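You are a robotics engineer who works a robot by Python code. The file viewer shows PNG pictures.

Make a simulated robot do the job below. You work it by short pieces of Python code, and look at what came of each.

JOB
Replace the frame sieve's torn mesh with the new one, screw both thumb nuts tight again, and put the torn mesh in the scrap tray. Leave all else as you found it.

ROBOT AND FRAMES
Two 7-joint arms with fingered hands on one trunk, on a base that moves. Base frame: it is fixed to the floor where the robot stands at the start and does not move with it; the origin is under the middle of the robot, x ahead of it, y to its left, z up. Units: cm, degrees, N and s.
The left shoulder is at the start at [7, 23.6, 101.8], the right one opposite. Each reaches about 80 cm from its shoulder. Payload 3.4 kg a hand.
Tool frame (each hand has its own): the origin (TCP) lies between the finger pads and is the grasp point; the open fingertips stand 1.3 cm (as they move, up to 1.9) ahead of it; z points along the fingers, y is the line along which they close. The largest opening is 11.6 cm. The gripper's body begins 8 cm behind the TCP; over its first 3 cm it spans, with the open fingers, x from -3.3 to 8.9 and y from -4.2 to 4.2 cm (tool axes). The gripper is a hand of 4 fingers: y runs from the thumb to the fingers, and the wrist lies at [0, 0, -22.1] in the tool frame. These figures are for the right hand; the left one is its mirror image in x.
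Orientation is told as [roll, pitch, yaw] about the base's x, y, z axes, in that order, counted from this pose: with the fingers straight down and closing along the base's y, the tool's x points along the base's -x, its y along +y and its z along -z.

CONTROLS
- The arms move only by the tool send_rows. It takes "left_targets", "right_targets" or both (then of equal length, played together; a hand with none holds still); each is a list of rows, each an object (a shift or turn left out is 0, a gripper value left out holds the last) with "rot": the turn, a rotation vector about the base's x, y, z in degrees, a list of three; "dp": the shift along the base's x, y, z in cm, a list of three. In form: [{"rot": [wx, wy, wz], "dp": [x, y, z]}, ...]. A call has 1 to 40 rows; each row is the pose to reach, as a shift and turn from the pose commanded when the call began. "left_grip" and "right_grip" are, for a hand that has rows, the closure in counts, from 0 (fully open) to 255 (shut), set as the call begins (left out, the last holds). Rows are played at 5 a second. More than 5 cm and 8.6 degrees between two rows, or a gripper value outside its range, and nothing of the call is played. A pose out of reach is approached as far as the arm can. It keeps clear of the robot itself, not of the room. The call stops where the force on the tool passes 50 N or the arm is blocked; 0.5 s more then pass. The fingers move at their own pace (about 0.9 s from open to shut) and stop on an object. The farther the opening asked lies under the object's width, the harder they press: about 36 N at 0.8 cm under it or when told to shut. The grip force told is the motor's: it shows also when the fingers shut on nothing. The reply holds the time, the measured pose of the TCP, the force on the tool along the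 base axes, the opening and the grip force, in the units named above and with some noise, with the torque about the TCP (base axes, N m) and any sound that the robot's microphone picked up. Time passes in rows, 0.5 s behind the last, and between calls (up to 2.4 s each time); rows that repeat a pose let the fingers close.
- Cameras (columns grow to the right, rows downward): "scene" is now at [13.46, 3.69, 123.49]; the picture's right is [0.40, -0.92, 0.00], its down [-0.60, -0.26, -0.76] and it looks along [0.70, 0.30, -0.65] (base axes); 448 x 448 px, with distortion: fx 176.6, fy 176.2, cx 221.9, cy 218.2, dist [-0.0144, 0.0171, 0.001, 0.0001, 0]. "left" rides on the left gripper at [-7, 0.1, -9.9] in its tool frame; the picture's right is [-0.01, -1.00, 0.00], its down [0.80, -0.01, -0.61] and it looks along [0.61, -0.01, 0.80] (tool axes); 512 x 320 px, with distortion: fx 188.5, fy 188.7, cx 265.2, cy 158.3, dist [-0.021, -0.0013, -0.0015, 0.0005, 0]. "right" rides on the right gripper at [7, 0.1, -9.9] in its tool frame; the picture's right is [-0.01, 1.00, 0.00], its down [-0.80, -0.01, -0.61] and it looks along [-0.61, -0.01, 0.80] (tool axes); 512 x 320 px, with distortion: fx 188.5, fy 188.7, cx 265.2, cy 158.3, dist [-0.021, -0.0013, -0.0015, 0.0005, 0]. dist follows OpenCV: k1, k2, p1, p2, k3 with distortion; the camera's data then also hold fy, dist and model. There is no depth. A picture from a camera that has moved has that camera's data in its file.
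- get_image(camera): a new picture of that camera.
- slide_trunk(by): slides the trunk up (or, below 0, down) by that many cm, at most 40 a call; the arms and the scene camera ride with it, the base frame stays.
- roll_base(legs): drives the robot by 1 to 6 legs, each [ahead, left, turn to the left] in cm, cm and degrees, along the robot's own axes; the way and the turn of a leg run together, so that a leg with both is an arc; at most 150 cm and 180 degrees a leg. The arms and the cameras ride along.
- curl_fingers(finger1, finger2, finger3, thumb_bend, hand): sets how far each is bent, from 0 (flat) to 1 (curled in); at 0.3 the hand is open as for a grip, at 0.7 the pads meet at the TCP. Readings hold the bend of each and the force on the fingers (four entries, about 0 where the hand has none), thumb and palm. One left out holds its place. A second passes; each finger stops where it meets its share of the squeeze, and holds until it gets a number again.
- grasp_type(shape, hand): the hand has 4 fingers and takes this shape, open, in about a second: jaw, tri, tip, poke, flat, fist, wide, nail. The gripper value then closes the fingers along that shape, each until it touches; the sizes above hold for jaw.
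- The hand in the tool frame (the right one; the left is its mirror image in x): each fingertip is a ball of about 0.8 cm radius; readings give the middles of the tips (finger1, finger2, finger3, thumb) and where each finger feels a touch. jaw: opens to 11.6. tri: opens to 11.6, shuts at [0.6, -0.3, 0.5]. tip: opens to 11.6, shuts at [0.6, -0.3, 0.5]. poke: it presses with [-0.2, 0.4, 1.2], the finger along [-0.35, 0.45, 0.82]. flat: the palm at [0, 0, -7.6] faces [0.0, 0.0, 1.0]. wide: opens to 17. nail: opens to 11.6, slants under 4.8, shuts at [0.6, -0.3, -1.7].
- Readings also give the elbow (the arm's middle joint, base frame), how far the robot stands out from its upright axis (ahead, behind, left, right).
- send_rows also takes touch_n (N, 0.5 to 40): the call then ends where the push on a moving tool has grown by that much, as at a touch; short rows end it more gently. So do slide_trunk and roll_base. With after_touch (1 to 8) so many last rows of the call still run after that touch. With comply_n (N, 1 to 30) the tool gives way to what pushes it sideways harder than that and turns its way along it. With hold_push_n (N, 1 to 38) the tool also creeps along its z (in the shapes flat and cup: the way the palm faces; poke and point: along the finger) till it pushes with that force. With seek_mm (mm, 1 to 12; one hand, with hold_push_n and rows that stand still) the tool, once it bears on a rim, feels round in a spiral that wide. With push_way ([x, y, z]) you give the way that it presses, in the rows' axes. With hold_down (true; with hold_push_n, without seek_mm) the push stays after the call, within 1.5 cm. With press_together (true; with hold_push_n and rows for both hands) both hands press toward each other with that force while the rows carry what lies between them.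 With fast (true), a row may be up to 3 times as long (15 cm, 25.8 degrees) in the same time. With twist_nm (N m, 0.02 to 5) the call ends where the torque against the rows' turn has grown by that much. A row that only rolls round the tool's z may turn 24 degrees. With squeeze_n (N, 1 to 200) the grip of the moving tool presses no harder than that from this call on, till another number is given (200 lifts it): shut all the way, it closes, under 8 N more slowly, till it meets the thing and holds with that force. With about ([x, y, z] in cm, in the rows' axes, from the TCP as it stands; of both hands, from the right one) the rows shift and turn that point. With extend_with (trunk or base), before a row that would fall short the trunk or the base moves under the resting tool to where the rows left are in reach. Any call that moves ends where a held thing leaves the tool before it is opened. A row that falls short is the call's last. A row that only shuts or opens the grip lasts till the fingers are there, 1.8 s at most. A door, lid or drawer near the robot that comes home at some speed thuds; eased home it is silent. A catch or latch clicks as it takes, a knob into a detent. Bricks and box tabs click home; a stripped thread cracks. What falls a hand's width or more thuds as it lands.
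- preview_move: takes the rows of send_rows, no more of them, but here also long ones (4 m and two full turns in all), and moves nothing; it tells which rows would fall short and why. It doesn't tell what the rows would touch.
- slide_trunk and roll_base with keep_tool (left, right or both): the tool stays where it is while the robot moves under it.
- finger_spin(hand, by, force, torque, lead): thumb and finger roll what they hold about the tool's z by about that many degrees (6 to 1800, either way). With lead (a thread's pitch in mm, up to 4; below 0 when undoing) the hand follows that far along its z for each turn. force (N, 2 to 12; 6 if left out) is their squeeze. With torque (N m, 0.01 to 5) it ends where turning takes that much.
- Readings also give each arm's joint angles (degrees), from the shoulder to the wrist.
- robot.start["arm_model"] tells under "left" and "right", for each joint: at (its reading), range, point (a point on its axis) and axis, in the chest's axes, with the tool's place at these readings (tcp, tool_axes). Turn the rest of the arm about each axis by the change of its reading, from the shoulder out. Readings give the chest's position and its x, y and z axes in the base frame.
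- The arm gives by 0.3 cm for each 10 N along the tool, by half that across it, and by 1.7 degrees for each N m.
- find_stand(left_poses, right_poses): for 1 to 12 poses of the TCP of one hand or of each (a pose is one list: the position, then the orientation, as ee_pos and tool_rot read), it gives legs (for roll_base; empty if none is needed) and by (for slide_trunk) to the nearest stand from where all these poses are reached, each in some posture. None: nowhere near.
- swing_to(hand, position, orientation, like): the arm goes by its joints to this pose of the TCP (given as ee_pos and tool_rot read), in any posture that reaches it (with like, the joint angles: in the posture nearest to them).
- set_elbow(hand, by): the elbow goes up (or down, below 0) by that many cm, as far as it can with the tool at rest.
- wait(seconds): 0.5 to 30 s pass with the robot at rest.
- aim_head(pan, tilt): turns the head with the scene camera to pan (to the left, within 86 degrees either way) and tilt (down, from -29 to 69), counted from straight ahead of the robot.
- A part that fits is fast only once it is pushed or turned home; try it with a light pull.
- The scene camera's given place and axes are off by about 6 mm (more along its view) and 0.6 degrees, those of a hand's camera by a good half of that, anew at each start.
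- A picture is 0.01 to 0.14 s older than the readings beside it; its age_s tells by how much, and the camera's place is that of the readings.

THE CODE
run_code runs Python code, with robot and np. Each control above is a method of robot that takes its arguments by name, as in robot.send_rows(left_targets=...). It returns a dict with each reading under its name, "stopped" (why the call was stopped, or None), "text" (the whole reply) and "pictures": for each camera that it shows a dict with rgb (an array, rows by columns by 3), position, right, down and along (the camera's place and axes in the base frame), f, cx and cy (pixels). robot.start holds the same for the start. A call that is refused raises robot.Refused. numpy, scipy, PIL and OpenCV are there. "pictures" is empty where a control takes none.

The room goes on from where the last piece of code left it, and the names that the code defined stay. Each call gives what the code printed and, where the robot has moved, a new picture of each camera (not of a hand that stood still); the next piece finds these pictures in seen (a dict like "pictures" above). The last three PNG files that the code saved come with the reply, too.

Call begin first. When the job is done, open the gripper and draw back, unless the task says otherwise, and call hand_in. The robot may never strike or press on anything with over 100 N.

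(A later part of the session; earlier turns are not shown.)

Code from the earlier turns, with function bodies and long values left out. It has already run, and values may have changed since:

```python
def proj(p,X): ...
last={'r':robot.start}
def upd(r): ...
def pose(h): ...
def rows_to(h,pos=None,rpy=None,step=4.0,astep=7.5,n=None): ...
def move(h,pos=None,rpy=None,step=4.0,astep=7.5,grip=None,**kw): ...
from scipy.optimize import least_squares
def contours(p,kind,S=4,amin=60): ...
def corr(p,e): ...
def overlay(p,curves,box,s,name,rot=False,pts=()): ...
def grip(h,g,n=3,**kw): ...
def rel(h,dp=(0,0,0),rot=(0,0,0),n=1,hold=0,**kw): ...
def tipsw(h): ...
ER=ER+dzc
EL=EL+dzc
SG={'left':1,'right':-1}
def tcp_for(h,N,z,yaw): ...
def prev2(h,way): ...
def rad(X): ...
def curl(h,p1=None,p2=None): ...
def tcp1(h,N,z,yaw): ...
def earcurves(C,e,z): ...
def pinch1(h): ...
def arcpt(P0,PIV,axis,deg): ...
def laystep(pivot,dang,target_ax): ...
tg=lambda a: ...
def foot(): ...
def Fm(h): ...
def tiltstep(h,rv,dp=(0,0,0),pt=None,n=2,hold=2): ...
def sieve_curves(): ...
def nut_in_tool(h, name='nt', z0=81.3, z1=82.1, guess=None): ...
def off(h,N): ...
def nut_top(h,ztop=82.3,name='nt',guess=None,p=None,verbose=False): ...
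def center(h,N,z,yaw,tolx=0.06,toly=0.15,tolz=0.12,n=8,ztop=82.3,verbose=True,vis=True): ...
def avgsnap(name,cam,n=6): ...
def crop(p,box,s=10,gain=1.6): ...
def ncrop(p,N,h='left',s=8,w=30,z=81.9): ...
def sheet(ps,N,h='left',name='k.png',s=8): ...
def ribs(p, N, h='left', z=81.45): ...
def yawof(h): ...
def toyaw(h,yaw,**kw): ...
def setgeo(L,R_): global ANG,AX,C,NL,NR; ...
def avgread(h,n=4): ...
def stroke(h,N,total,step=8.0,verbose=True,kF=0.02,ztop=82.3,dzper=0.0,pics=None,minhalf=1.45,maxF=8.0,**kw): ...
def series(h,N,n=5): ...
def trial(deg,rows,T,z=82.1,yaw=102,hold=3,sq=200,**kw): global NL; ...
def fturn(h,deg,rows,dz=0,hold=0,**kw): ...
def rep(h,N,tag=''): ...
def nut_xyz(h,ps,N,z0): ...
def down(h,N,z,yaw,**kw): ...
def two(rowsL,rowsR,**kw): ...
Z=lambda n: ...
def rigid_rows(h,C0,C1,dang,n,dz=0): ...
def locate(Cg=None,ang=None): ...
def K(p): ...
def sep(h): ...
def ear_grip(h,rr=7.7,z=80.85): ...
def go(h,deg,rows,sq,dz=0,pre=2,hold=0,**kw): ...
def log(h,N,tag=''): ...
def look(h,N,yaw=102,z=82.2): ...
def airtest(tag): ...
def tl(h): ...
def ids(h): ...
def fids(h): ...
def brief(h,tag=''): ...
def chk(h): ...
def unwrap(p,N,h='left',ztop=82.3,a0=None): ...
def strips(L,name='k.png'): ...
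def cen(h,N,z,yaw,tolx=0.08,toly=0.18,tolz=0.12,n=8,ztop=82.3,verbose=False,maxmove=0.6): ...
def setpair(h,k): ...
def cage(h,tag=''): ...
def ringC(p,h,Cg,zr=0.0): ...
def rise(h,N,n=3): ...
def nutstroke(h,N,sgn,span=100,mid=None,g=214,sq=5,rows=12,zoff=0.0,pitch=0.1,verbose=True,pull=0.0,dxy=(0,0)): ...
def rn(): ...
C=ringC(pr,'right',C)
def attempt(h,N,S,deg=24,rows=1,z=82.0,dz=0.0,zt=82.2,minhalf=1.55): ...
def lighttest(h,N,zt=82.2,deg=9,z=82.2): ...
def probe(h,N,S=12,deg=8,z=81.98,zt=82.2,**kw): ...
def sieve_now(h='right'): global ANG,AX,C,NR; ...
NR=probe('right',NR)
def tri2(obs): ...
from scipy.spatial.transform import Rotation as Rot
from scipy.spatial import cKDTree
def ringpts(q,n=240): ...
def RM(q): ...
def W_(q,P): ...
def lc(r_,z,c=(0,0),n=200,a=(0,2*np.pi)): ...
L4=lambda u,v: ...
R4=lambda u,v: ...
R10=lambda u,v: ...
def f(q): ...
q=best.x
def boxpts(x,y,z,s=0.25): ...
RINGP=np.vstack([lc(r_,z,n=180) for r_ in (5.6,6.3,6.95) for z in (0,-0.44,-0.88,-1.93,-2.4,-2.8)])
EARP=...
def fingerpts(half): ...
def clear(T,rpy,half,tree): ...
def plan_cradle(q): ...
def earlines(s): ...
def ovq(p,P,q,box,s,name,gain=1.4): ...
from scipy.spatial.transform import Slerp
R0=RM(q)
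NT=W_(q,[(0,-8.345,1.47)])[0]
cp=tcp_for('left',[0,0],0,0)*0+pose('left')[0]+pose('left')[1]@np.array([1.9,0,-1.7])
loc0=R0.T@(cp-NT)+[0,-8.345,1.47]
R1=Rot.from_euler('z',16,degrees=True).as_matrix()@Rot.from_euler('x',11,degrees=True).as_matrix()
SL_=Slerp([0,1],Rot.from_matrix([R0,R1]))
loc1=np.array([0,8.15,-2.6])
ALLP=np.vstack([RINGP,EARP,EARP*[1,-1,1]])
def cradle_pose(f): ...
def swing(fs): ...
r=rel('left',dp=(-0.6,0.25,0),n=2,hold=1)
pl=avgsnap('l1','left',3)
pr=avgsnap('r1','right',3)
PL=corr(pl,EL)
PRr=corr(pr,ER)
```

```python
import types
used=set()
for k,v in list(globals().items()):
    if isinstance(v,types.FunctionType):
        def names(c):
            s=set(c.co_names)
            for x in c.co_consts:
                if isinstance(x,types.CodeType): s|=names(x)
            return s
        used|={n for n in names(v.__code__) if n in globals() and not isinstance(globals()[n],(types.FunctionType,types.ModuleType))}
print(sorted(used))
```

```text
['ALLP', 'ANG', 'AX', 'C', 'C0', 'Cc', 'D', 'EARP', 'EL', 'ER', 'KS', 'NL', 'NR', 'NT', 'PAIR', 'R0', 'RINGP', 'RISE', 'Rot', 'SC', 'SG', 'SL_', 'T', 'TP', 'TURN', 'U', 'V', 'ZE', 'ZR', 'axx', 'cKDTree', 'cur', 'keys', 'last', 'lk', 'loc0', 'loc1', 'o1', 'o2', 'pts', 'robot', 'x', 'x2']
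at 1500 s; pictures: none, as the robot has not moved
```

```python
R0=np.diag([-1.,1,-1]); print(pose('left')[1].round(2),tipsw('right')[1])
CUR=np.vstack([lc(r_,z,n=700) for r_,z in ((6.93,0),(5.55,0),(6.93,-0.6),(5.55,-0.6))])
def fit6(views,q0,pts=(),anchor=None,gates=(20,8,4,2.5)):
    q=np.array(q0,float); G=[np.vstack(contours(p,'green'))[::3].astype(float) for p,P in views]
    for gate in gates:
        S=[g[cKDTree(proj(P,W_(q,CUR))).query(g)[0]<gate] for g,(p,P) in zip(G,views)]
        def f(q):
            o=[cKDTree(proj(P,W_(q,CUR))).query(g)[0] for g,(p,P) in zip(S,views)]
            for P,uv,X in pts: o.append(5*(proj(P,W_(q,[X]))[0]-uv))
            if anchor is not None: o.append(10*(W_(q,[(0,-8.345,1.47)])[0]-anchor))
            return np.concatenate(o)
        q=least_squares(f,q,loss='soft_l1',f_scale=1.0,diff_step=None,x_scale=[1,1,1,8,8,8]).x
    return q
L5=lambda u,v:(165+u/5-0.4,70+v/5-0.4)
pp=[(PL,L5(515,612),(-1.15,9.63,-2.6)),(PL,L5(285,700),(1.15,9.63,-2.6)),(PL,L5(315,785),(1.15,9.63,-1.72)),(PL,L5(555,695),(-1.15,9.63,-1.72))]
# which side is which
print(proj(PL,W_(q,[(1.15,9.63,-2.6),(-1.15,9.63,-2.6)])))
pp=[(P,uv,(-X[0],X[1],X[2])) for P,uv,X in pp]
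NTn=NT+tipsw('right')[1]-np.array([68.7,19.7,82.22])
def g0(v):
    Rm=Rot.from_rotvec(np.radians([v[0],v[1],0])).as_matrix()@Rot.from_euler('z',v[2],degrees=True).as_matrix(); return np.r_[NTn-Rm@[0,-8.345,1.47],v]
s=least_squares(lambda v:np.concatenate([proj(P,W_(g0(v),[X]))[0]-uv for P,uv,X in pp]),[-5,25,48]); print(s.x,s.fun.round(1))
q2=fit6([(pr,PRr)],g0(s.x),pp,NTn); print(q2,'tilt',np.degrees(np.arccos(RM(q2)[2,2])),RM(q2).round(2),W_(q2,[(0,-8.345,1.47)]),NTn,W_(q2,ALLP)[:,2].min())
ovq(pl,PL,q2,(165,70,365,270),5,'a.png'); ovq(pr,PRr,q2,(270,90,500,320),4,'b.png')
```

```text
[[ 0.8  -0.59 -0.01]
 [-0.59 -0.8   0.  ]
 [-0.01  0.   -1.  ]] [69.18 19.73 82.58]
[[194.74 217.84]
 [142.36 250.2 ]]
[-7.51 31.3  50.63] [-0.5  0.6  0.7 -0.8  0.6  0.4 -1.   0. ]
[62.1  23.44 84.07 -7.61 32.21 49.27] tilt 33.0927043436875 [[ 0.52 -0.67  0.53]
 [ 0.73  0.67  0.13]
 [-0.44  0.32  0.84]] [[68.43 17.99 82.63]] [68.76 18.28 82.6 ] 78.05844906550384
at 1500 s; pictures: a.png, b.png
```

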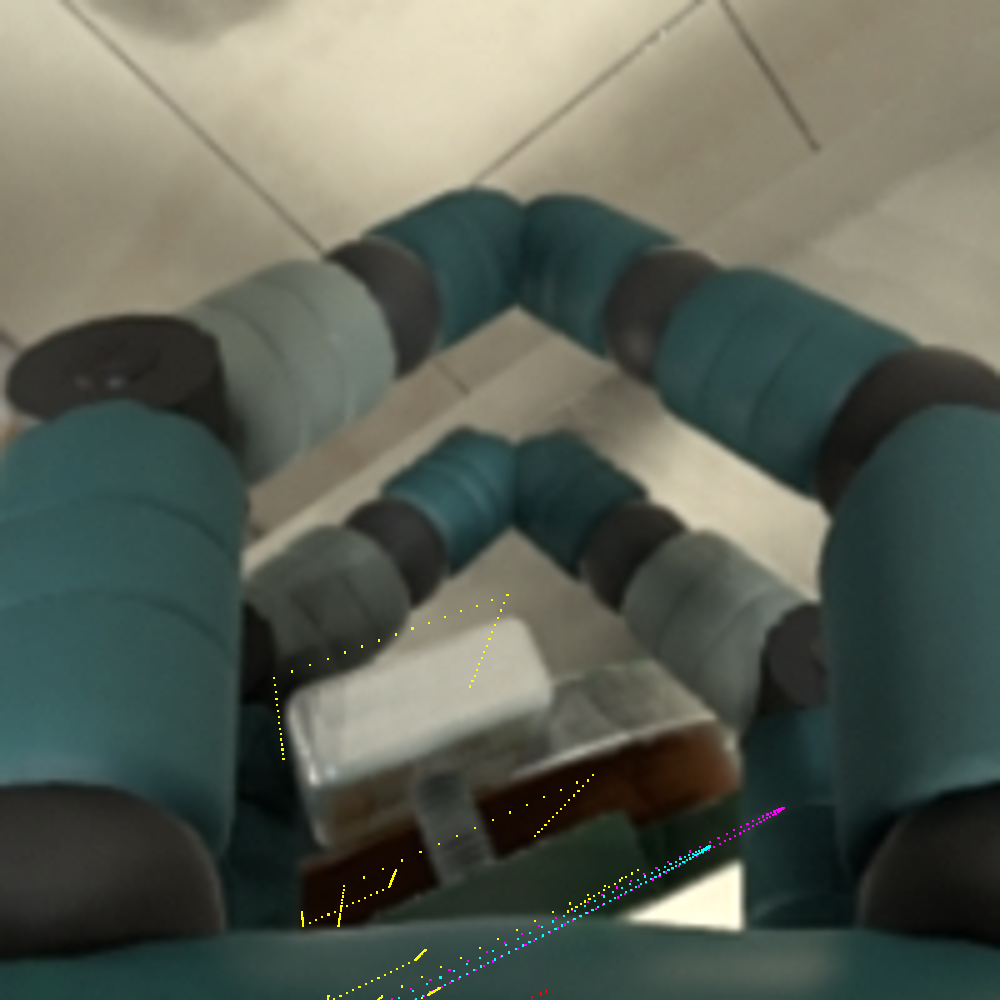

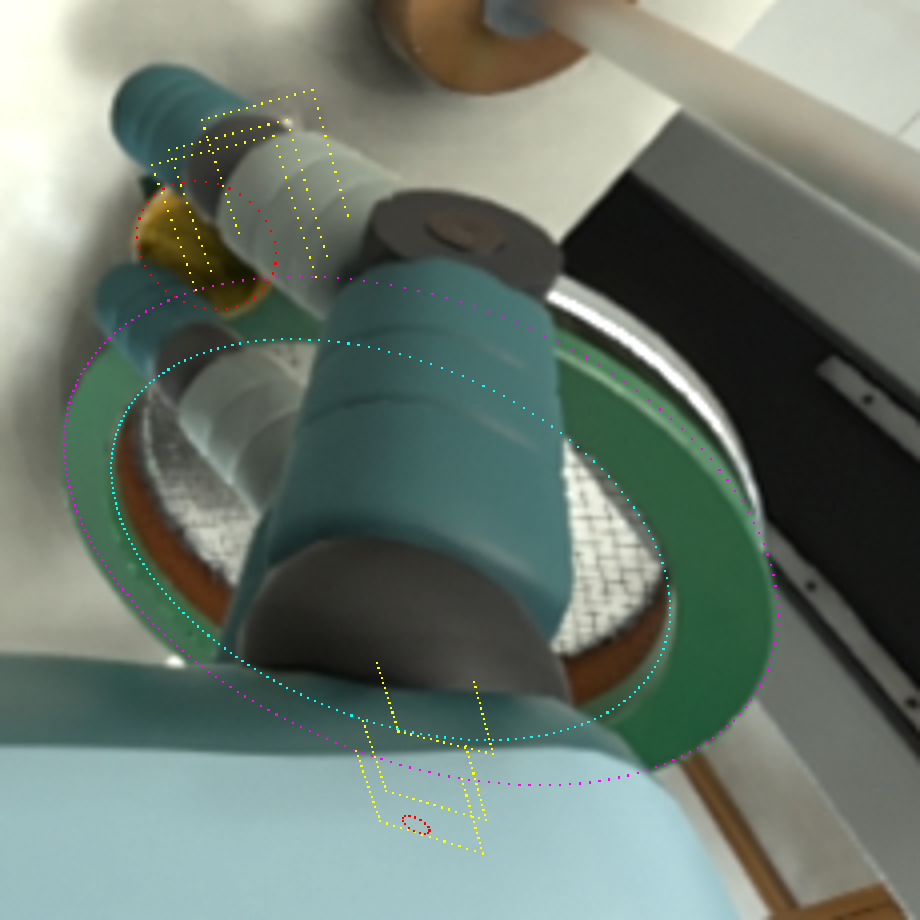

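```python
RS0=RM(q2); NT0=W_(q2,[(0,-8.345,1.47)])[0]; NT1=np.array([69.6,20.2,82.35])
cp=pose('left')[0]+pose('left')[1]@np.array([1.9,0,-1.7]); loc0=RS0.T@(cp-NT0)+[0,-8.345,1.47]; print('cradle point in sieve frame',loc0)
RS1=Rot.from_euler('z',16,degrees=True).as_matrix()@Rot.from_euler('x',11,degrees=True).as_matrix()
SL_=Slerp([0,1],Rot.from_matrix([RS0,RS1])); loc1=np.array([0,8.3,-2.6]); PR0=pose('right')[0]; YL0=yawof('left')
def cradle_pose(f):
    Rm=SL_([f]).as_matrix()[0]; loc=loc0*(1-f)+loc1*f; nt=NT0+(NT1-NT0)*f; cp=nt+Rm@(loc-[0,-8.345,1.47]); yaw=YL0+(106-YL0)*f
    low=(nt+(ALLP-[0,-8.345,1.47])@Rm.T)[:,2].min()
    return tcp_for('left',cp,cp[2]-1.7,yaw),yaw,low,PR0+(NT1-NT0)*f
for f_ in np.linspace(0,1,6): print(f_,cradle_pose(f_))
def swing(fs):
    for f_ in fs:
        T,yaw,low,TR=cradle_pose(f_); a=rows_to('left',T,[0,0,yaw],0.5,3); b=rows_to('right',TR,None,n=len(a)); r=two(a,b)
        print(round(f_,2),r['left_ee_pos'],'Lff',r['left_finger forces'][:5],'LF',r['left_ft_force'],'Rff',r['right_finger forces'][1],'RF',r['right_ft_force'],'RT',r['right_wrist_torque'])
        if r['stopped'] or np.linalg.norm(r['left_ft_force'])>6 or np.linalg.norm(r['right_ft_force'])>12 or r['right_finger forces'][1]>70: break
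assert abs(cradle_pose(0)[0]-pose('left')[0]).max()<0.1
swing([0.12,0.24,0.36,0.48])
crop(avgsnap('l1','left',2),(165,70,365,270),s=4,gain=1.4).save('a.png')
```

```text
cradle point in sieve frame [ 2.19  7.11 -3.94]
0.0 (array([54.9 , 30.46, 80.39]), np.float64(143.6), np.float64(78.05844906550384), array([72.45, 18.93, 83.1 ]))
0.2 (array([56.56, 32.39, 80.02]), np.float64(136.07999999999998), np.float64(78.02863316527171), array([72.68, 19.37, 83.04]))
0.4 (array([58.36, 34.17, 79.78]), np.float64(128.56), np.float64(78.05710595237339), array([72.92, 19.81, 82.99]))
0.6000000000000001 (array([60.28, 35.78, 79.67]), np.float64(121.03999999999999), np.float64(78.01833232609903), array([73.15, 20.25, 82.93]))
0.8 (array([62.28, 37.22, 79.68]), np.float64(113.52), np.float64(78.01993972552286), array([73.39, 20.7 , 82.88]))
1.0 (array([64.36, 38.48, 79.83]), np.float64(106.0), np.float64(78.06050644513675), array([73.62, 21.14, 82.82]))
0.12 [56.06, 31.6, 80.05] Lff [0.0, 1.6, 0.0, 0.0, 0.1] LF [-0.9, 0.4, -1.7] Rff 0.0 RF [-0.5, -0.1, -0.8] RT [-0.01, 0.02, -0.03]
0.24 [56.96, 32.8, 79.97] Lff [0.0, 3.6, 3.0, 0.0, 0.1] LF [0.7, -0.1, -1.8] Rff 0.0 RF [0.3, 0.4, 0.3] RT [0.0, 0.0, 0.0]
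0.36 [57.99, 33.81, 79.82] Lff [0.0, 3.5, 2.8, 0.0, 0.0] LF [0.3, 0.4, -1.9] Rff 0.1 RF [0.5, -0.2, -0.2] RT [-0.02, 0.03, 0.02]
0.48 [59.0, 34.71, 79.77] Lff [0.1, 3.5, 2.8, 0.0, 0.0] LF [0.7, -0.1, -0.7] Rff 0.1 RF [0.3, -0.6, -0.2] RT [-0.05, 0.02, 0.03]
at 1505 s; pictures: scene, right, left, a.png
```

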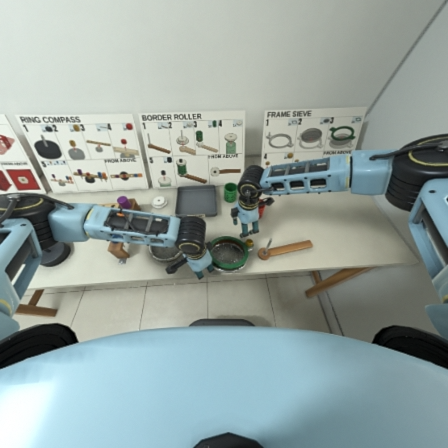

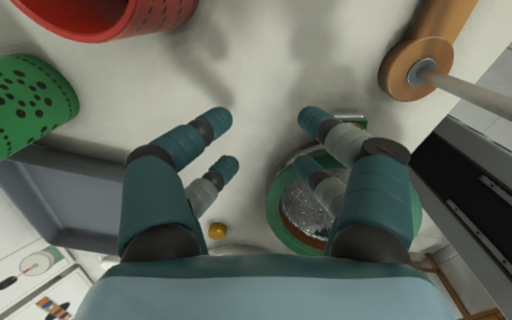

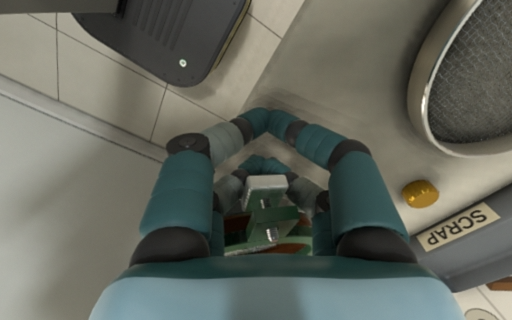

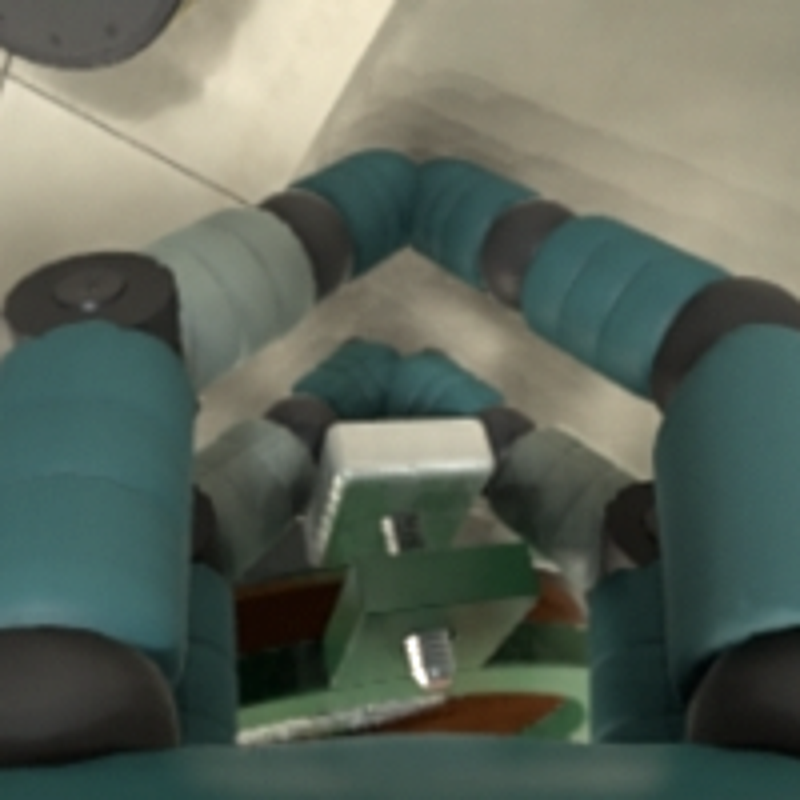

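```python
r=rel('right',dp=(0,0,3),n=3); r=move('right',[70.5,17.5,87],[0,0,115],step=1.5); print(r['right_finger forces'],r['left_finger forces'],r['left_ft_force'])
pr=avgsnap('r1','right',4); PRr=corr(pr,ER); pl=avgsnap('l1','left',3); PL=corr(pl,EL)
cp=pose('left')[0]+pose('left')[1]@np.array([1.9,0,-1.5]); print(cp)
L4b=lambda u,v:(165+u/4-0.375,70+v/4-0.375)
pp=[(PL,L4b(328,422),(-1.15,9.63,-2.6)),(PL,L4b(485,420),(1.15,9.63,-2.6))]
best=None
for yaw in (20,28,36):
    Rm=Rot.from_euler('z',yaw,degrees=True).as_matrix()@Rot.from_euler('x',11,degrees=True).as_matrix(); c=cp-Rm@[0,8.0,-2.6]
    rv=Rot.from_matrix(Rm@Rot.from_euler('z',-yaw,degrees=True).as_matrix()).as_rotvec(degrees=True)
    qq=fit6([(pr,PRr)],np.r_[c,rv[:2],yaw],pp); print(qq,W_(qq,ALLP)[:,2].min())
q3=qq; ovq(pr,PRr,q3,(200,70,420,270),4,'b.png')
crop(avgsnap('ss','scene',3),(150,200,300,290),s=6,gain=1.0).save('a.png')
```

```text
[0.1, 0.0, 0.0, 0.1, 0.0, 0.0] [0.0, 3.3, 2.8, 0.1, 0.1, 0.1] [0.1, 0.5, -1.5]
[60.13 33.15 81.28]
[63.82 25.68 82.88  5.77 16.12 26.35] 78.06776905890582
[63.82 25.68 82.88  5.76 16.14 26.35] 78.06694020705737
[63.82 25.68 82.88  5.77 16.13 26.35] 78.06673206347595
at 1507 s; pictures: scene, right, b.png, a.png
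```

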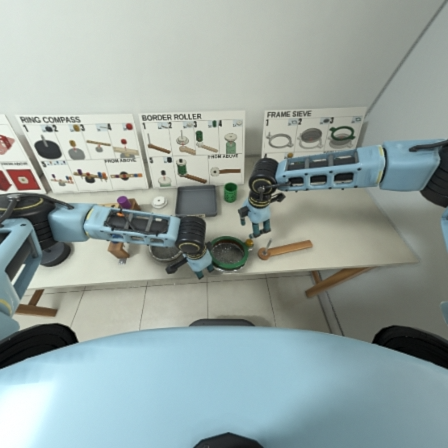

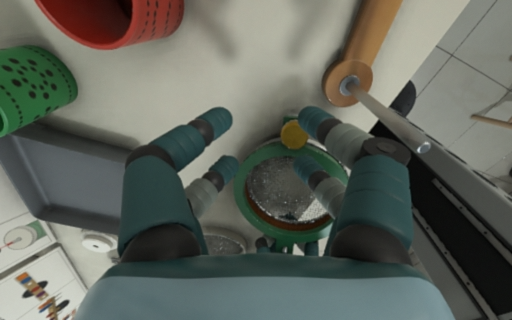

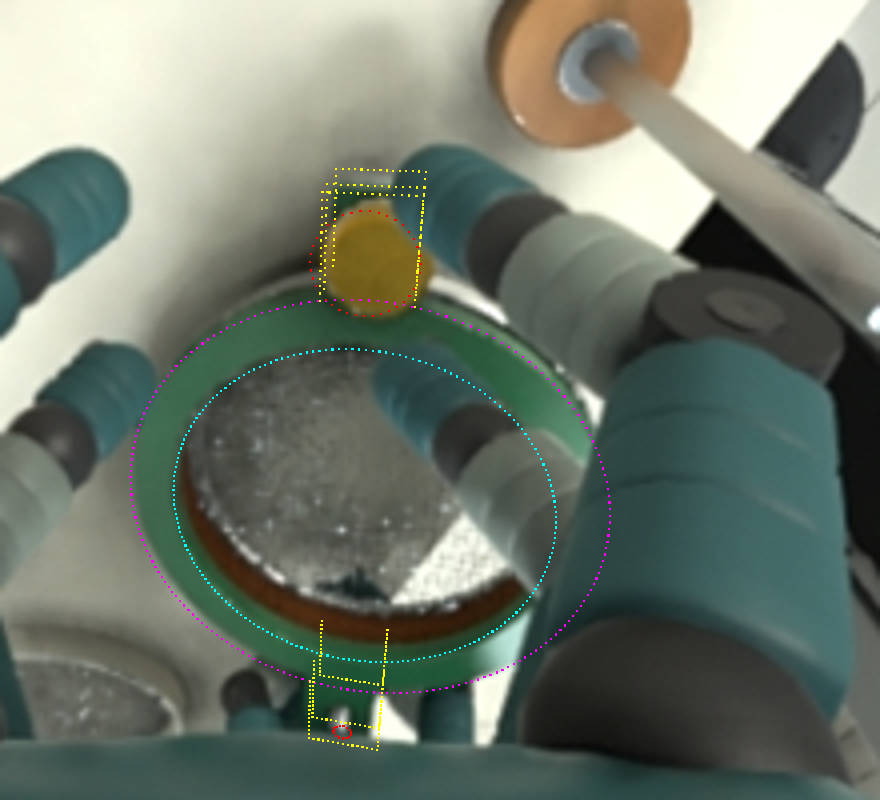

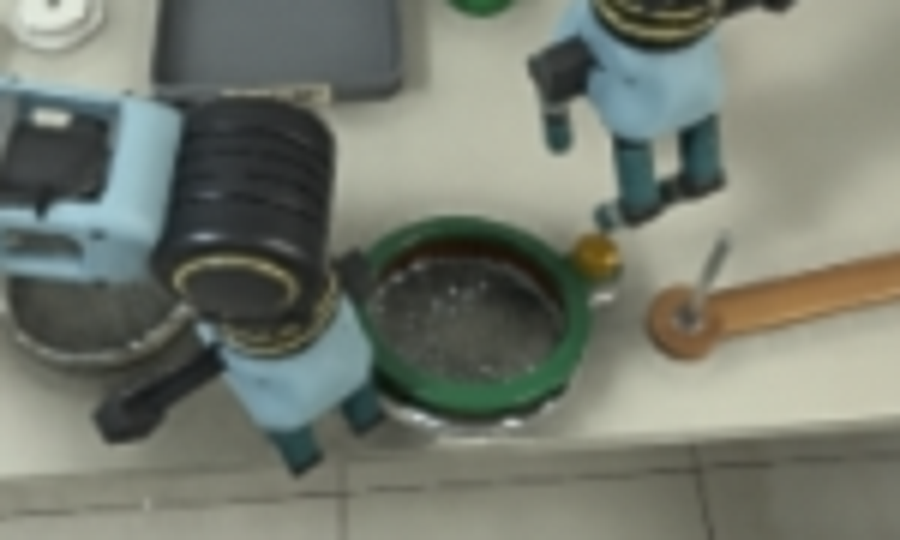

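```python
piv=W_(q3,[(0,-9.0,-2.6)])[0][:2]; print(piv)
for k in range(3):
    rows=rigid_rows('left',piv,piv,-5,4,dz=-0.06); r=upd(robot.send_rows(left_targets=rows)); print(r['left_ee_pos'],yawof('left'),r['left_finger forces'],r['left_ft_force'],r['stopped'])
    if min(r['left_finger forces'][1:3])<0.3 and max(r['left_finger forces'][1:3])<0.3: break
crop(avgsnap('l1','left',2),(165,70,365,270),s=4,gain=1.4).save('a.png')
grip('left',255,n=1,squeeze_n=6)
for g in (240,228,216,204,190,170):
    r=grip('left',g,n=2); brief('left',f'g{g}')
crop(avgsnap('l1','left',2),(165,70,365,270),s=4,gain=1.4).save('b.png')
```

```text
[66.83 17.97]
[60.46, 35.35, 79.59] 120.4 [0.0, 3.2, 2.6, 0.1, 0.0, 0.0] [0.2, 0.6, -2.1] None
[61.99, 35.98, 79.62] 115.5 [0.1, 3.2, 2.6, 0.1, 0.0, 0.0] [-0.1, -0.3, -1.4] None
[63.64, 36.25, 79.73] 110.8 [0.0, 3.1, 2.6, 0.0, 0.1, 0.0] [-0.2, 0.6, -1.1] None
g240 w 0.64 motor 0.0 ff [0.0, 0.1, 1.8, 1.5] half 1.35 tz [0.61 0.48] other 1.09 Ft [1.6 0.9 1.4] Tz -0.01 z 79.73 yaw 110.8 
g228 w 1.15 motor 0.0 ff [0.0, 0.0, 0.9, 1.0] half 1.37 tz [0.52 0.41] other 1.41 Ft [0.2 0.6 1.7] Tz 0.01 z 79.73 yaw 110.8 
g216 w 1.78 motor 0.1 ff [0.0, 0.0, 1.2, 0.7] half 1.89 tz [0.35 0.41] other 1.63 Ft [ 0.6 -0.6  1.3] Tz -0.01 z 79.73 yaw 110.8 
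g204 w 2.16 motor 0.0 ff [0.1, 0.1, 0.2, 0.1] half 2.00 tz [0.48 0.55] other 1.94 Ft [ 0.2 -1.2 -0.1] Tz -0.01 z 79.77 yaw 110.8 
g190 w 2.81 motor 0.1 ff [0.1, 0.1, 0.0, 0.1] half 2.30 tz [0.49 0.52] other 2.27 Ft [-0.   0.9  0.1] Tz 0.02 z 79.74 yaw 110.8 
g170 w 3.7 motor 0.0 ff [0.0, 0.1, 0.0, 0.0] half 2.79 tz [0.51 0.49] other 2.69 Ft [ 0.7  1.1 -0.5] Tz -0.04 z 79.74 yaw 110.8
at 1518 s; pictures: scene, left, a.png, b.png
```

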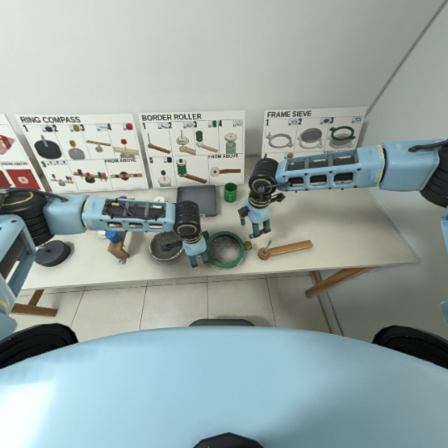

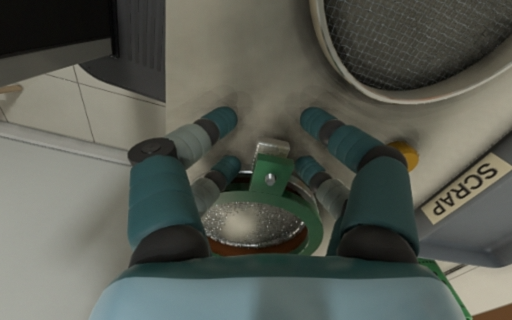

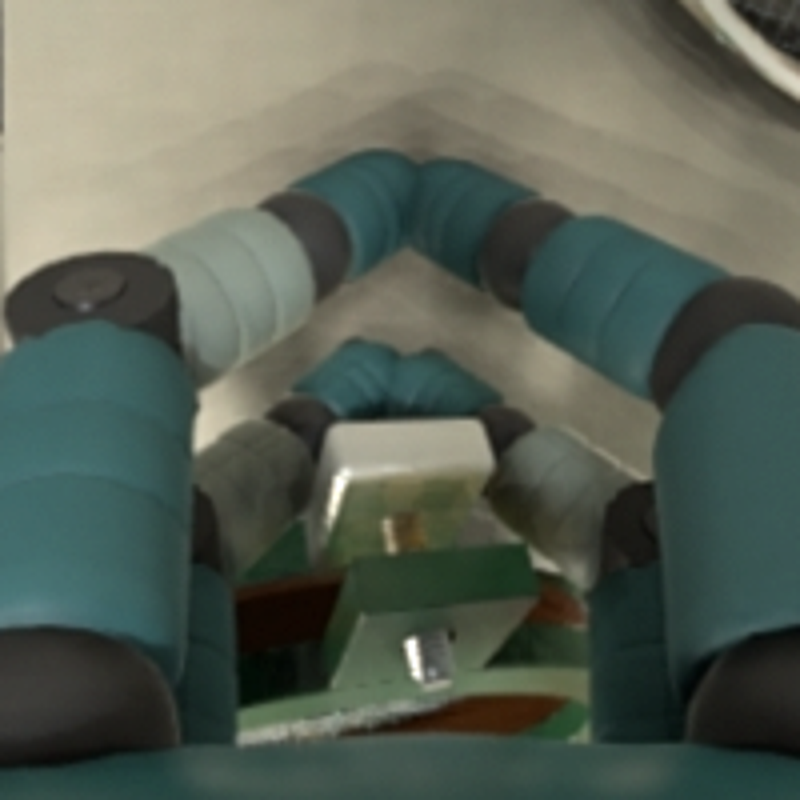

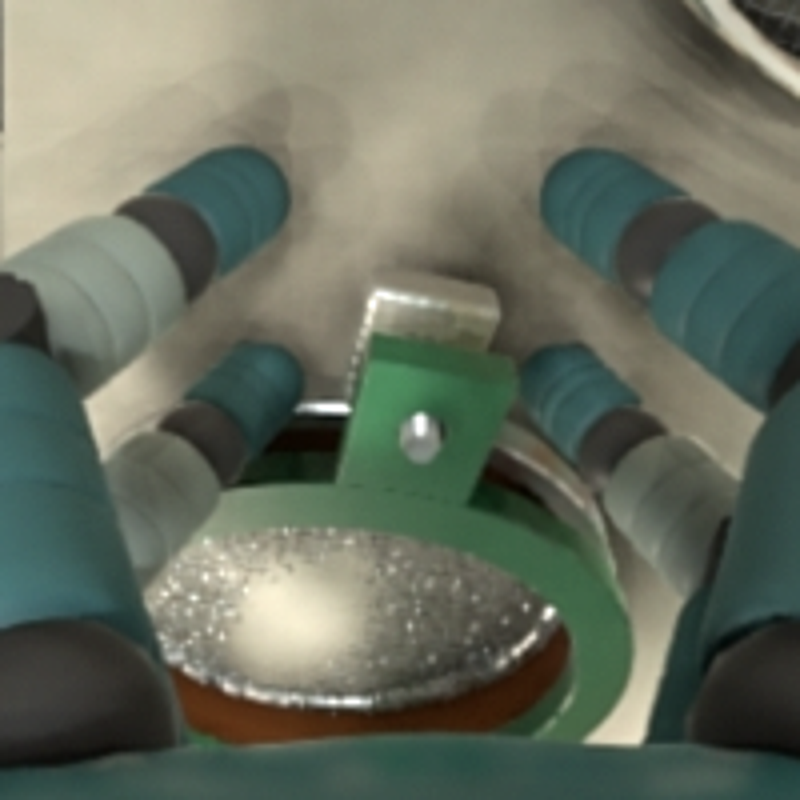

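```python
r=rel('left',dp=(0,0,5),n=5,touch_n=3); print(r['left_finger forces'])
pr=avgsnap('r1','right',3); pl=avgsnap('l1','left',3)
ANG=10; AX=np.array([-np.sin(np.radians(ANG)),np.cos(np.radians(ANG))])
def refit(Cg,NRg,h='right'):
    global C,AX,ANG,NR
    pr=avgsnap('r1',h,3); c=np.array(Cg,float)
    for i in range(3): c=ringC(pr,h,c)
    n_=None
    for d_ in ((0,0),(0.7,0),(-0.7,0),(0,0.7),(0,-0.7)):
        n_=nut_top(h,82.2,p=pr,guess=np.array(NRg)+d_)
        if n_ is not None: n_=nut_top(h,82.2,p=pr,guess=n_)
        if n_ is not None and abs(np.linalg.norm(n_-c)-8.3)<0.4: break
    assert n_ is not None and abs(np.linalg.norm(n_-c)-8.3)<0.4,(n_,c)
    C=c; NR=n_; AX=(C-NR)/np.linalg.norm(C-NR); ANG=np.degrees(np.arctan2(-AX[0],AX[1])); print('sieve',NR,C,round(ANG,1))
move('right',[68.5,16.5,87.5],[0,0,125],step=1.5) if False else None
refit([65.5,26.2],[66.9,18.0]); print(ringC(pl,'left',C))
overlay(corr(pr,ER),[np.c_[C+lc(6.93,0)[:,:2],np.full(200,80.75)],np.c_[NR+lc(1.2,0)[:,:2],np.full(200,82.2)]],(200,70,420,270),4,'a.png')
```

```text
[0.0, 0.0, 0.1, 0.0, 0.0, 0.0]
sieve [66.64 18.4 ] [65.59 26.77] 7.2
[65.77 26.73]
at 1520 s; pictures: scene, left, a.png
```

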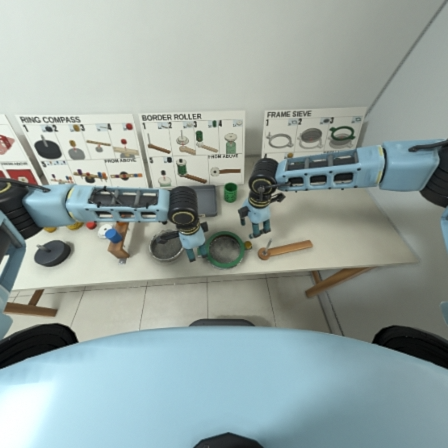

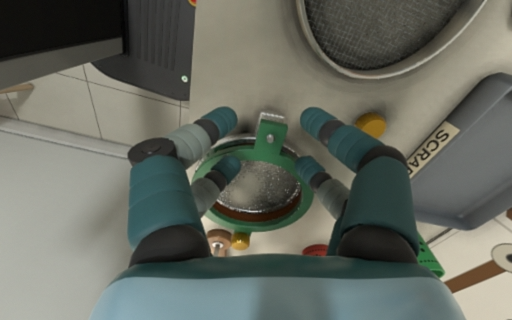

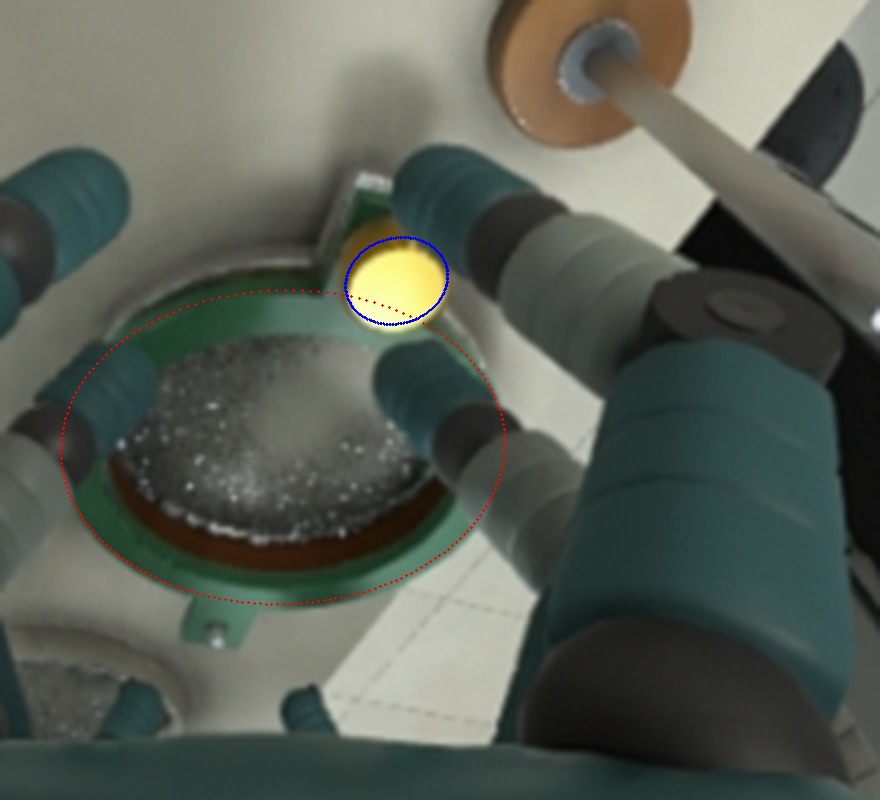

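```python
move('right',[71,17.5,92],[0,0,105],step=2); move('right',[72,12,92],[0,0,100],step=2)
def hook(h,C1,yaw=None):
    global C
    d=np.array(C1)-C; L=np.linalg.norm(d); d/=L; a=np.degrees(np.arctan2(d[1],d[0]))%360
    cands=[(a,1),(a+180,2),(a-180,2)] if h=='left' else [(a,2),(a+180,1),(a-180,1)]
    y,pair=min(cands,key=lambda c:abs(c[0]-125)); setpair(h,pair); print('yaw',y,'pair',pair)
    if pose(h)[0][2]<84: rel(h,dp=(0,0,84.3-pose(h)[0][2]),n=3)
    grip(h,255,n=2,squeeze_n=10)
    move(h,tcp_for(h,C+3.6*d,84.3,y),[0,0,y]); down(h,C+3.6*d,80.75,y)
    r=move(h,tcp_for(h,np.array(C1)+4.68*d,80.7,y),[0,0,y],step=0.4,touch_n=6); print(r['stopped'],r[h+'_ft_force'])
    rel(h,dp=(*(-0.6*d),0),n=1); rel(h,dp=(0,0,3.8),n=3); grip(h,168,n=2)
    C=np.array(C1,float)
hook('left',[69.2,28.3])
setpair('left',2); setpair('right',2)
move('left',[67.5,39,86],[0,0,102],step=2)
move('right',[71,17.5,92],[0,0,102],step=2); move('right',[71,18,87],[0,0,102],step=2)
refit(C,C+[1.7,-8.1]); print(ringC(avgsnap('l1','left',2),'left',C))
```

```text
yaw 202.87459470418375 pair 2
None [0.0, -0.3, -0.5]
sieve [71.63 20.42] [69.28 28.48] 16.3
[69.23 28.51]
at 1542 s; pictures: scene, right, left
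```

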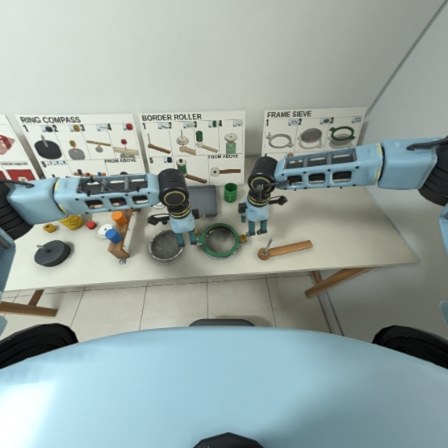

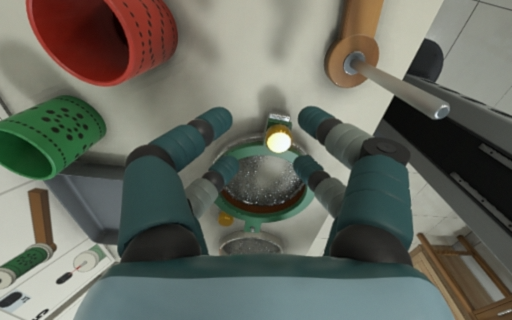

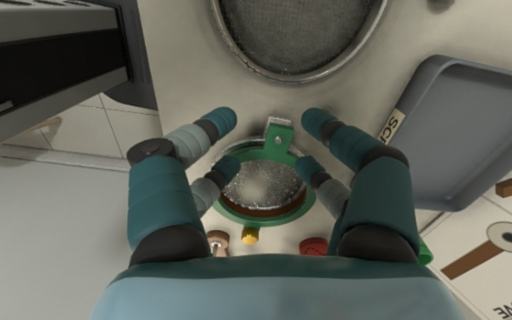

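```python
move('right',[72.5,21,92],[0,0,105],step=2)
upd(robot.grasp_type(shape='nail',hand='right')); grip('right',168,n=2,squeeze_n=5); setpair('right',1); print(tl('right'))
y=90+ANG; ZN=82.2-0.45-1.65
move('right',tcp_for('right',NR,84,y),[0,0,y],step=2); down('right',NR,ZN+0.25,y)
NR=cen('right',NR,ZN,y,ztop=82.2,verbose=True); brief('right','open')
crop(avgsnap('x','right',2),(165,60,365,260),s=4,gain=1.3).save('a.png')
grip('right',214,n=2,squeeze_n=5); brief('right','closed'); print(last['r'].get('right_touch'))
upd(robot.wait(seconds=0.6)); brief('right','wait')
crop(avgsnap('x','right',2),(165,60,365,260),s=4,gain=1.3).save('b.png')
grip('right',168,n=1)
```

```text
w 4.03 m 0.1 bend [0.61, 0.61, 0.6, 0.48] tips [[1.9, 2.6, -1.6], [-1.8, 2.6, -1.6], [-1.9, -2.6, -1.6], [2.0, -2.6, -1.6]] t 1546.2
STOP stopped in row 4 (right hand): the force on the tool changed by as much as was asked; the commanded pose now lies on the row's line, as far along as the tool got
Traceback (most recent call last):
  File "code180", line 4, in <module>
    move('right',tcp_for('right',NR,84,y),[0,0,y],step=2); down('right',NR,ZN+0.25,y)
                                                           ~~~~^^^^^^^^^^^^^^^^^^^^^^
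  File "code117", line 4, in down
    if r['stopped']: raise RuntimeError('touched '+h)
                     ^^^^^^^^^^^^^^^^^^^^^^^^^^^^^^^^
RuntimeError: touched right
at 1550 s; pictures: scene, right
```

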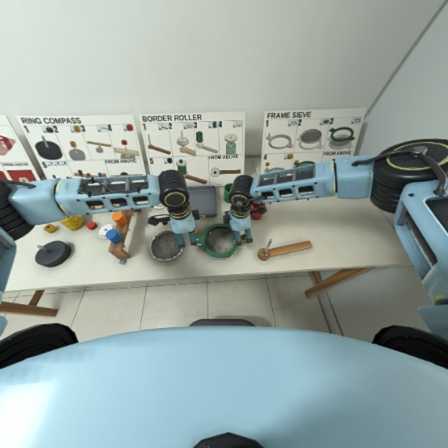

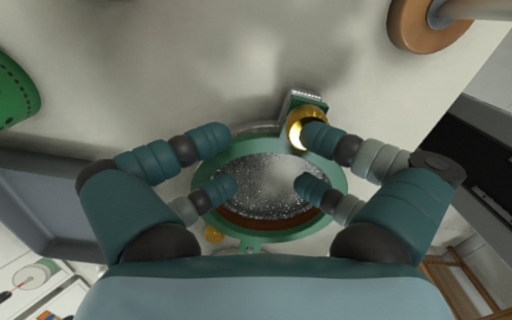

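```python
print(last['r']['text']); print(tcp_for('right',NR,ZN,y),NR,y,SG)
r=rel('right',dp=(0,0,2),n=2); print(r['right_finger forces'],r['right_ee_pos'])
print(nut_top('right',82.2,guess=NR))
```

```text
clock: 1549.7
left_ee_pos: [67.51, 39.07, 86.2]
left_tool_rot: [0.3, 0.1, 101.8]
left_ft_force: [-0.2, -0.1, 0.7]
left_wrist_torque: [-0.01, -0.02, -0.01]
left_width: 3.81
left_finger_force: 0.0
left_shape: jaw
left_bend: [0.57, 0.56, 0.56, 0.57]
left_finger forces: [0.0, 0.0, 0.0, 0.1, 0.0, 0.1]
left_fingertips: [[-1.9, 2.81, 0.51], [1.86, 2.76, 0.48], [1.9, -2.8, 0.47], [-1.91, -2.73, 0.51]]
left_joint angles: [79.0, 41.0, -96.9, 112.3, 76.9, -80.1, -95.1]
left_elbow: [55.8, 66.76, 114.13]
right_ee_pos: [71.32, 22.25, 81.59]
right_tool_rot: [-0.2, 0.2, 106.1]
right_ft_force: [0.3, 0.6, 0.8]
right_wrist_torque: [-0.02, 0.04, 0.01]
right_width: 4.01
right_finger_force: 0.2
right_shape: nail
right_bend: [0.61, 0.6, 0.6, 0.48]
right_finger forces: [0.7, 0.0, 0.1, 0.0, 0.0, 0.1]
right_fingertips: [[1.9, 2.56, -1.59], [-1.82, 2.57, -1.58], [-1.89, -2.55, -1.61], [1.95, -2.65, -1.58]]
right_touch: [[1.81, 2.47, -0.69], -, -, -]
right_joint angles: [91.2, 18.7, -118.3, 92.6, -90.5, 62.0, 57.7]
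right_elbow: [60.42, -2.82, 117.87]
right joints allow a turn about the tool's z of: [110.0, -220.0]
trunk travel left (down, up): [-69.5, 24.5]
robot x, y, heading: [26.63, 26.97, 0.0]
stands out: [52.4, 26.3, 45.7, 37.1]
chest position: [27.26, 27.33, 118.87]
chest axes: [[1.0, 0.0003, -0.0031], [-0.0003, 1.0, -0.0004], [0.0031, 0.0004, 1.0]]
head pan, tilt: [0.1, 55.0]
stops so far: 2, the hardest at 88 N
stopped in row 4 (right hand): the force on the tool changed by as much as was asked; the commanded pose now lies on the row's line, as far along as the tool got
[71.1  22.24 80.1 ] [71.63 20.42] 106.29259477664185 {'left': 1, 'right': 1}
[0.0, 0.1, 0.1, 0.1, 0.1, 0.0] [71.08, 22.21, 83.62]
[71.24 21.35]
at 1550 s; pictures: scene, right
```

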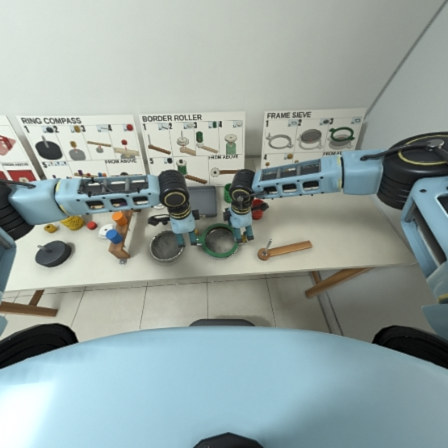

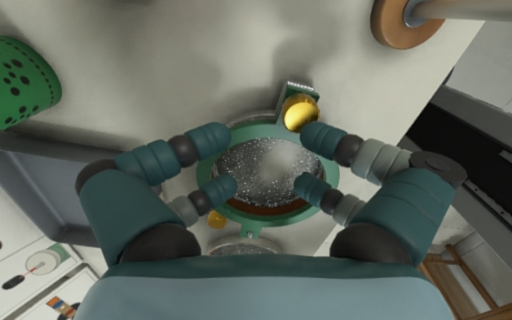

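```python
ps=avgsnap('s0','scene',3); pl=avgsnap('l0','left',3); pr=avgsnap('r0','right',3)
```

```text
at 1550 s; pictures: none, as the robot has not moved
```

```python
crop(ps,(60,60,400,400),3,1.2).save('a.png'); crop(pl,(0,0,512,320),2,1.3).save('b.png'); crop(pr,(0,0,512,320),2,1.3).save('c.png')
print(pose('left')[0],pose('right')[0],yawof('right'))
```

```text
[67.49 39.07 86.22] [71.08 22.21 83.62] 106.1
at 1550 s; pictures: a.png, b.png, c.png
```

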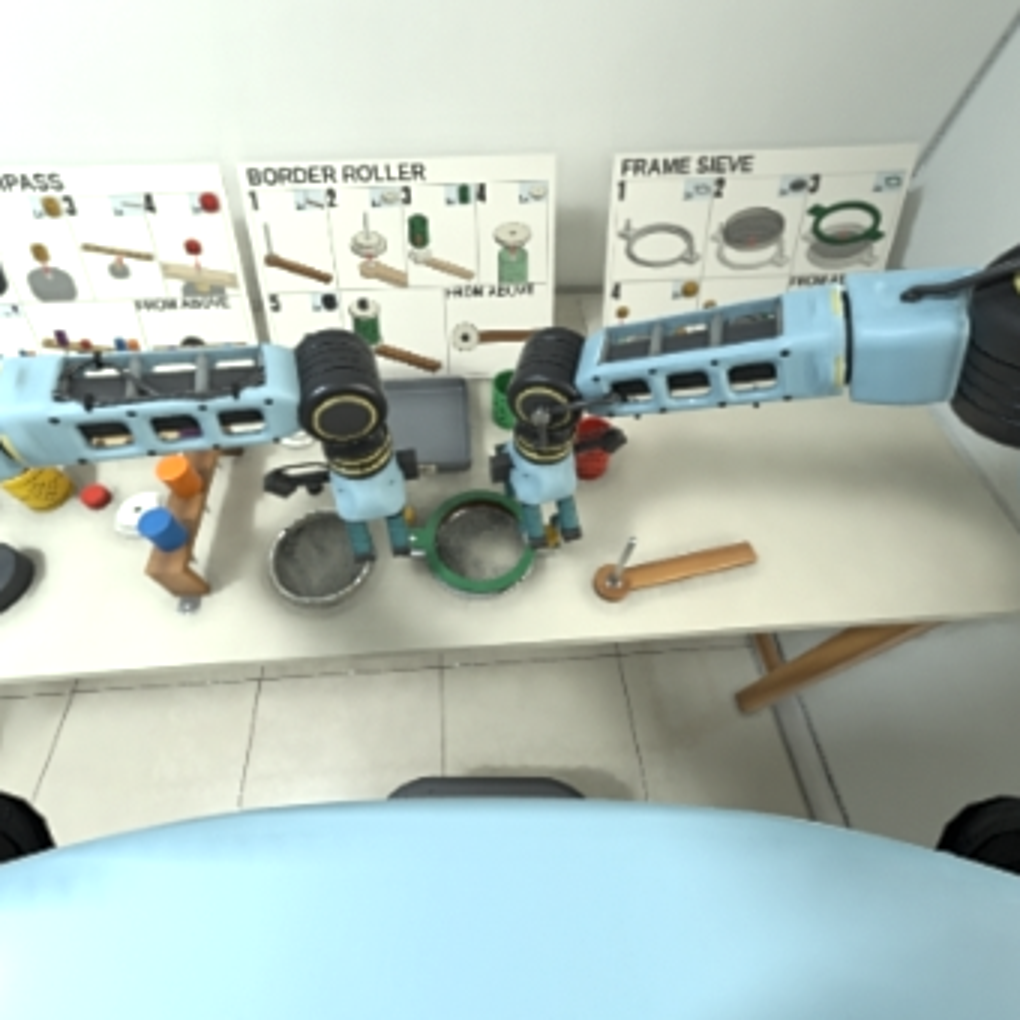

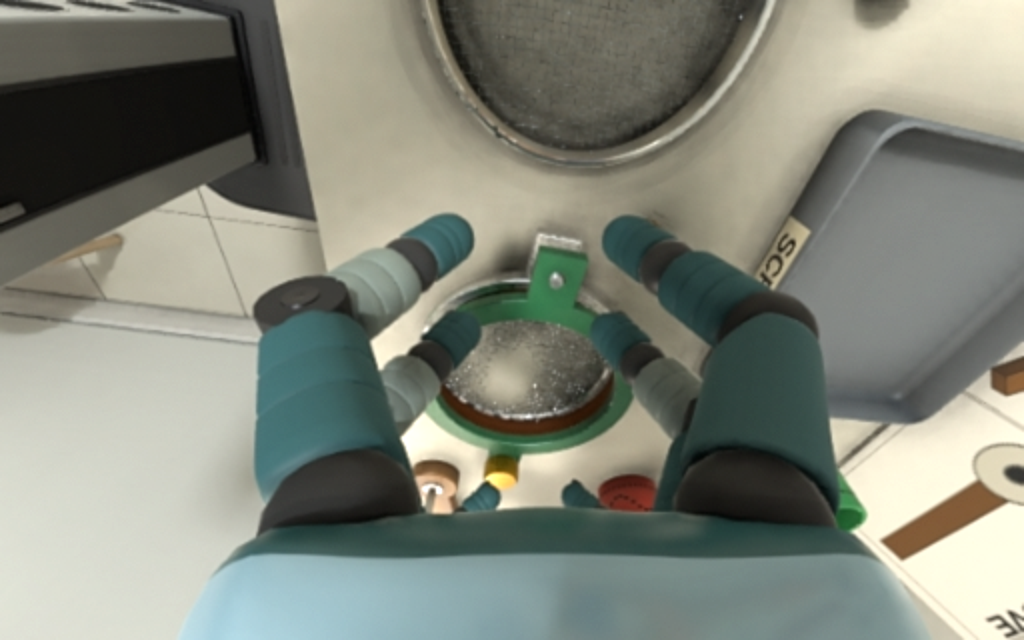

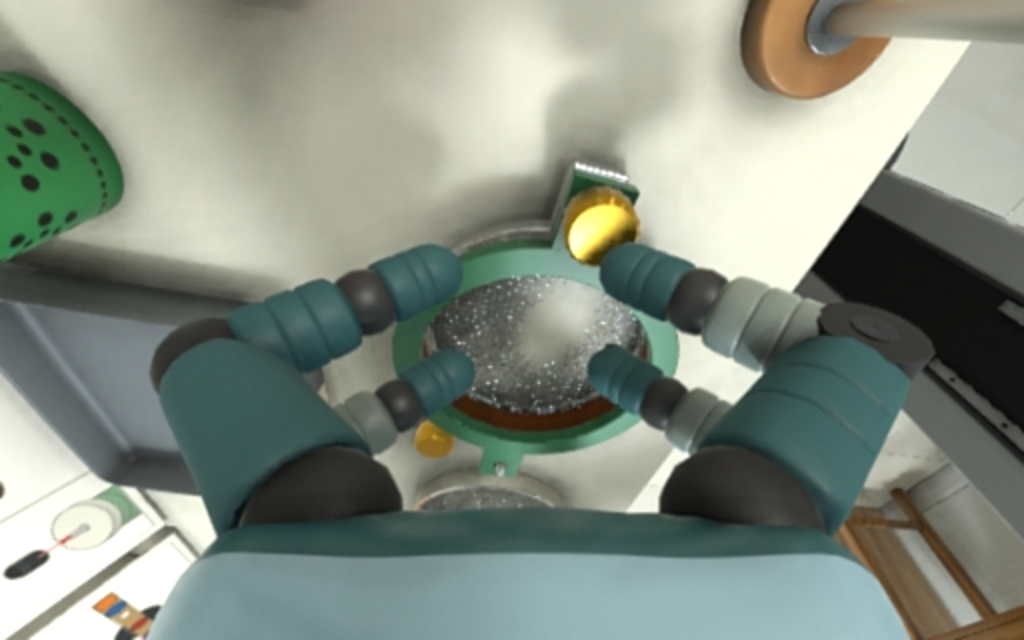

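```python
import linecache
ks=[k for k in linecache.cache if not k.startswith('/')]
print(len(ks),ks[:3],ks[-3:])
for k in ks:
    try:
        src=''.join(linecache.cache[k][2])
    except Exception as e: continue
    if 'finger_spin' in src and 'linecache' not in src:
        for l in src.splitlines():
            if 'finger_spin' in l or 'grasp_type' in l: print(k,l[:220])
refit((69.25,28.5),(69.2,20.1))
```

```text
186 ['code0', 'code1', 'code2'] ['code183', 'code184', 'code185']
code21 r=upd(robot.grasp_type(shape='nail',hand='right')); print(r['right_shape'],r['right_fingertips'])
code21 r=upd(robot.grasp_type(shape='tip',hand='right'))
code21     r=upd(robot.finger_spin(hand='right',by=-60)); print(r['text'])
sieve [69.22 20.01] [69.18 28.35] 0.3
at 1550 s; pictures: none, as the robot has not moved
```

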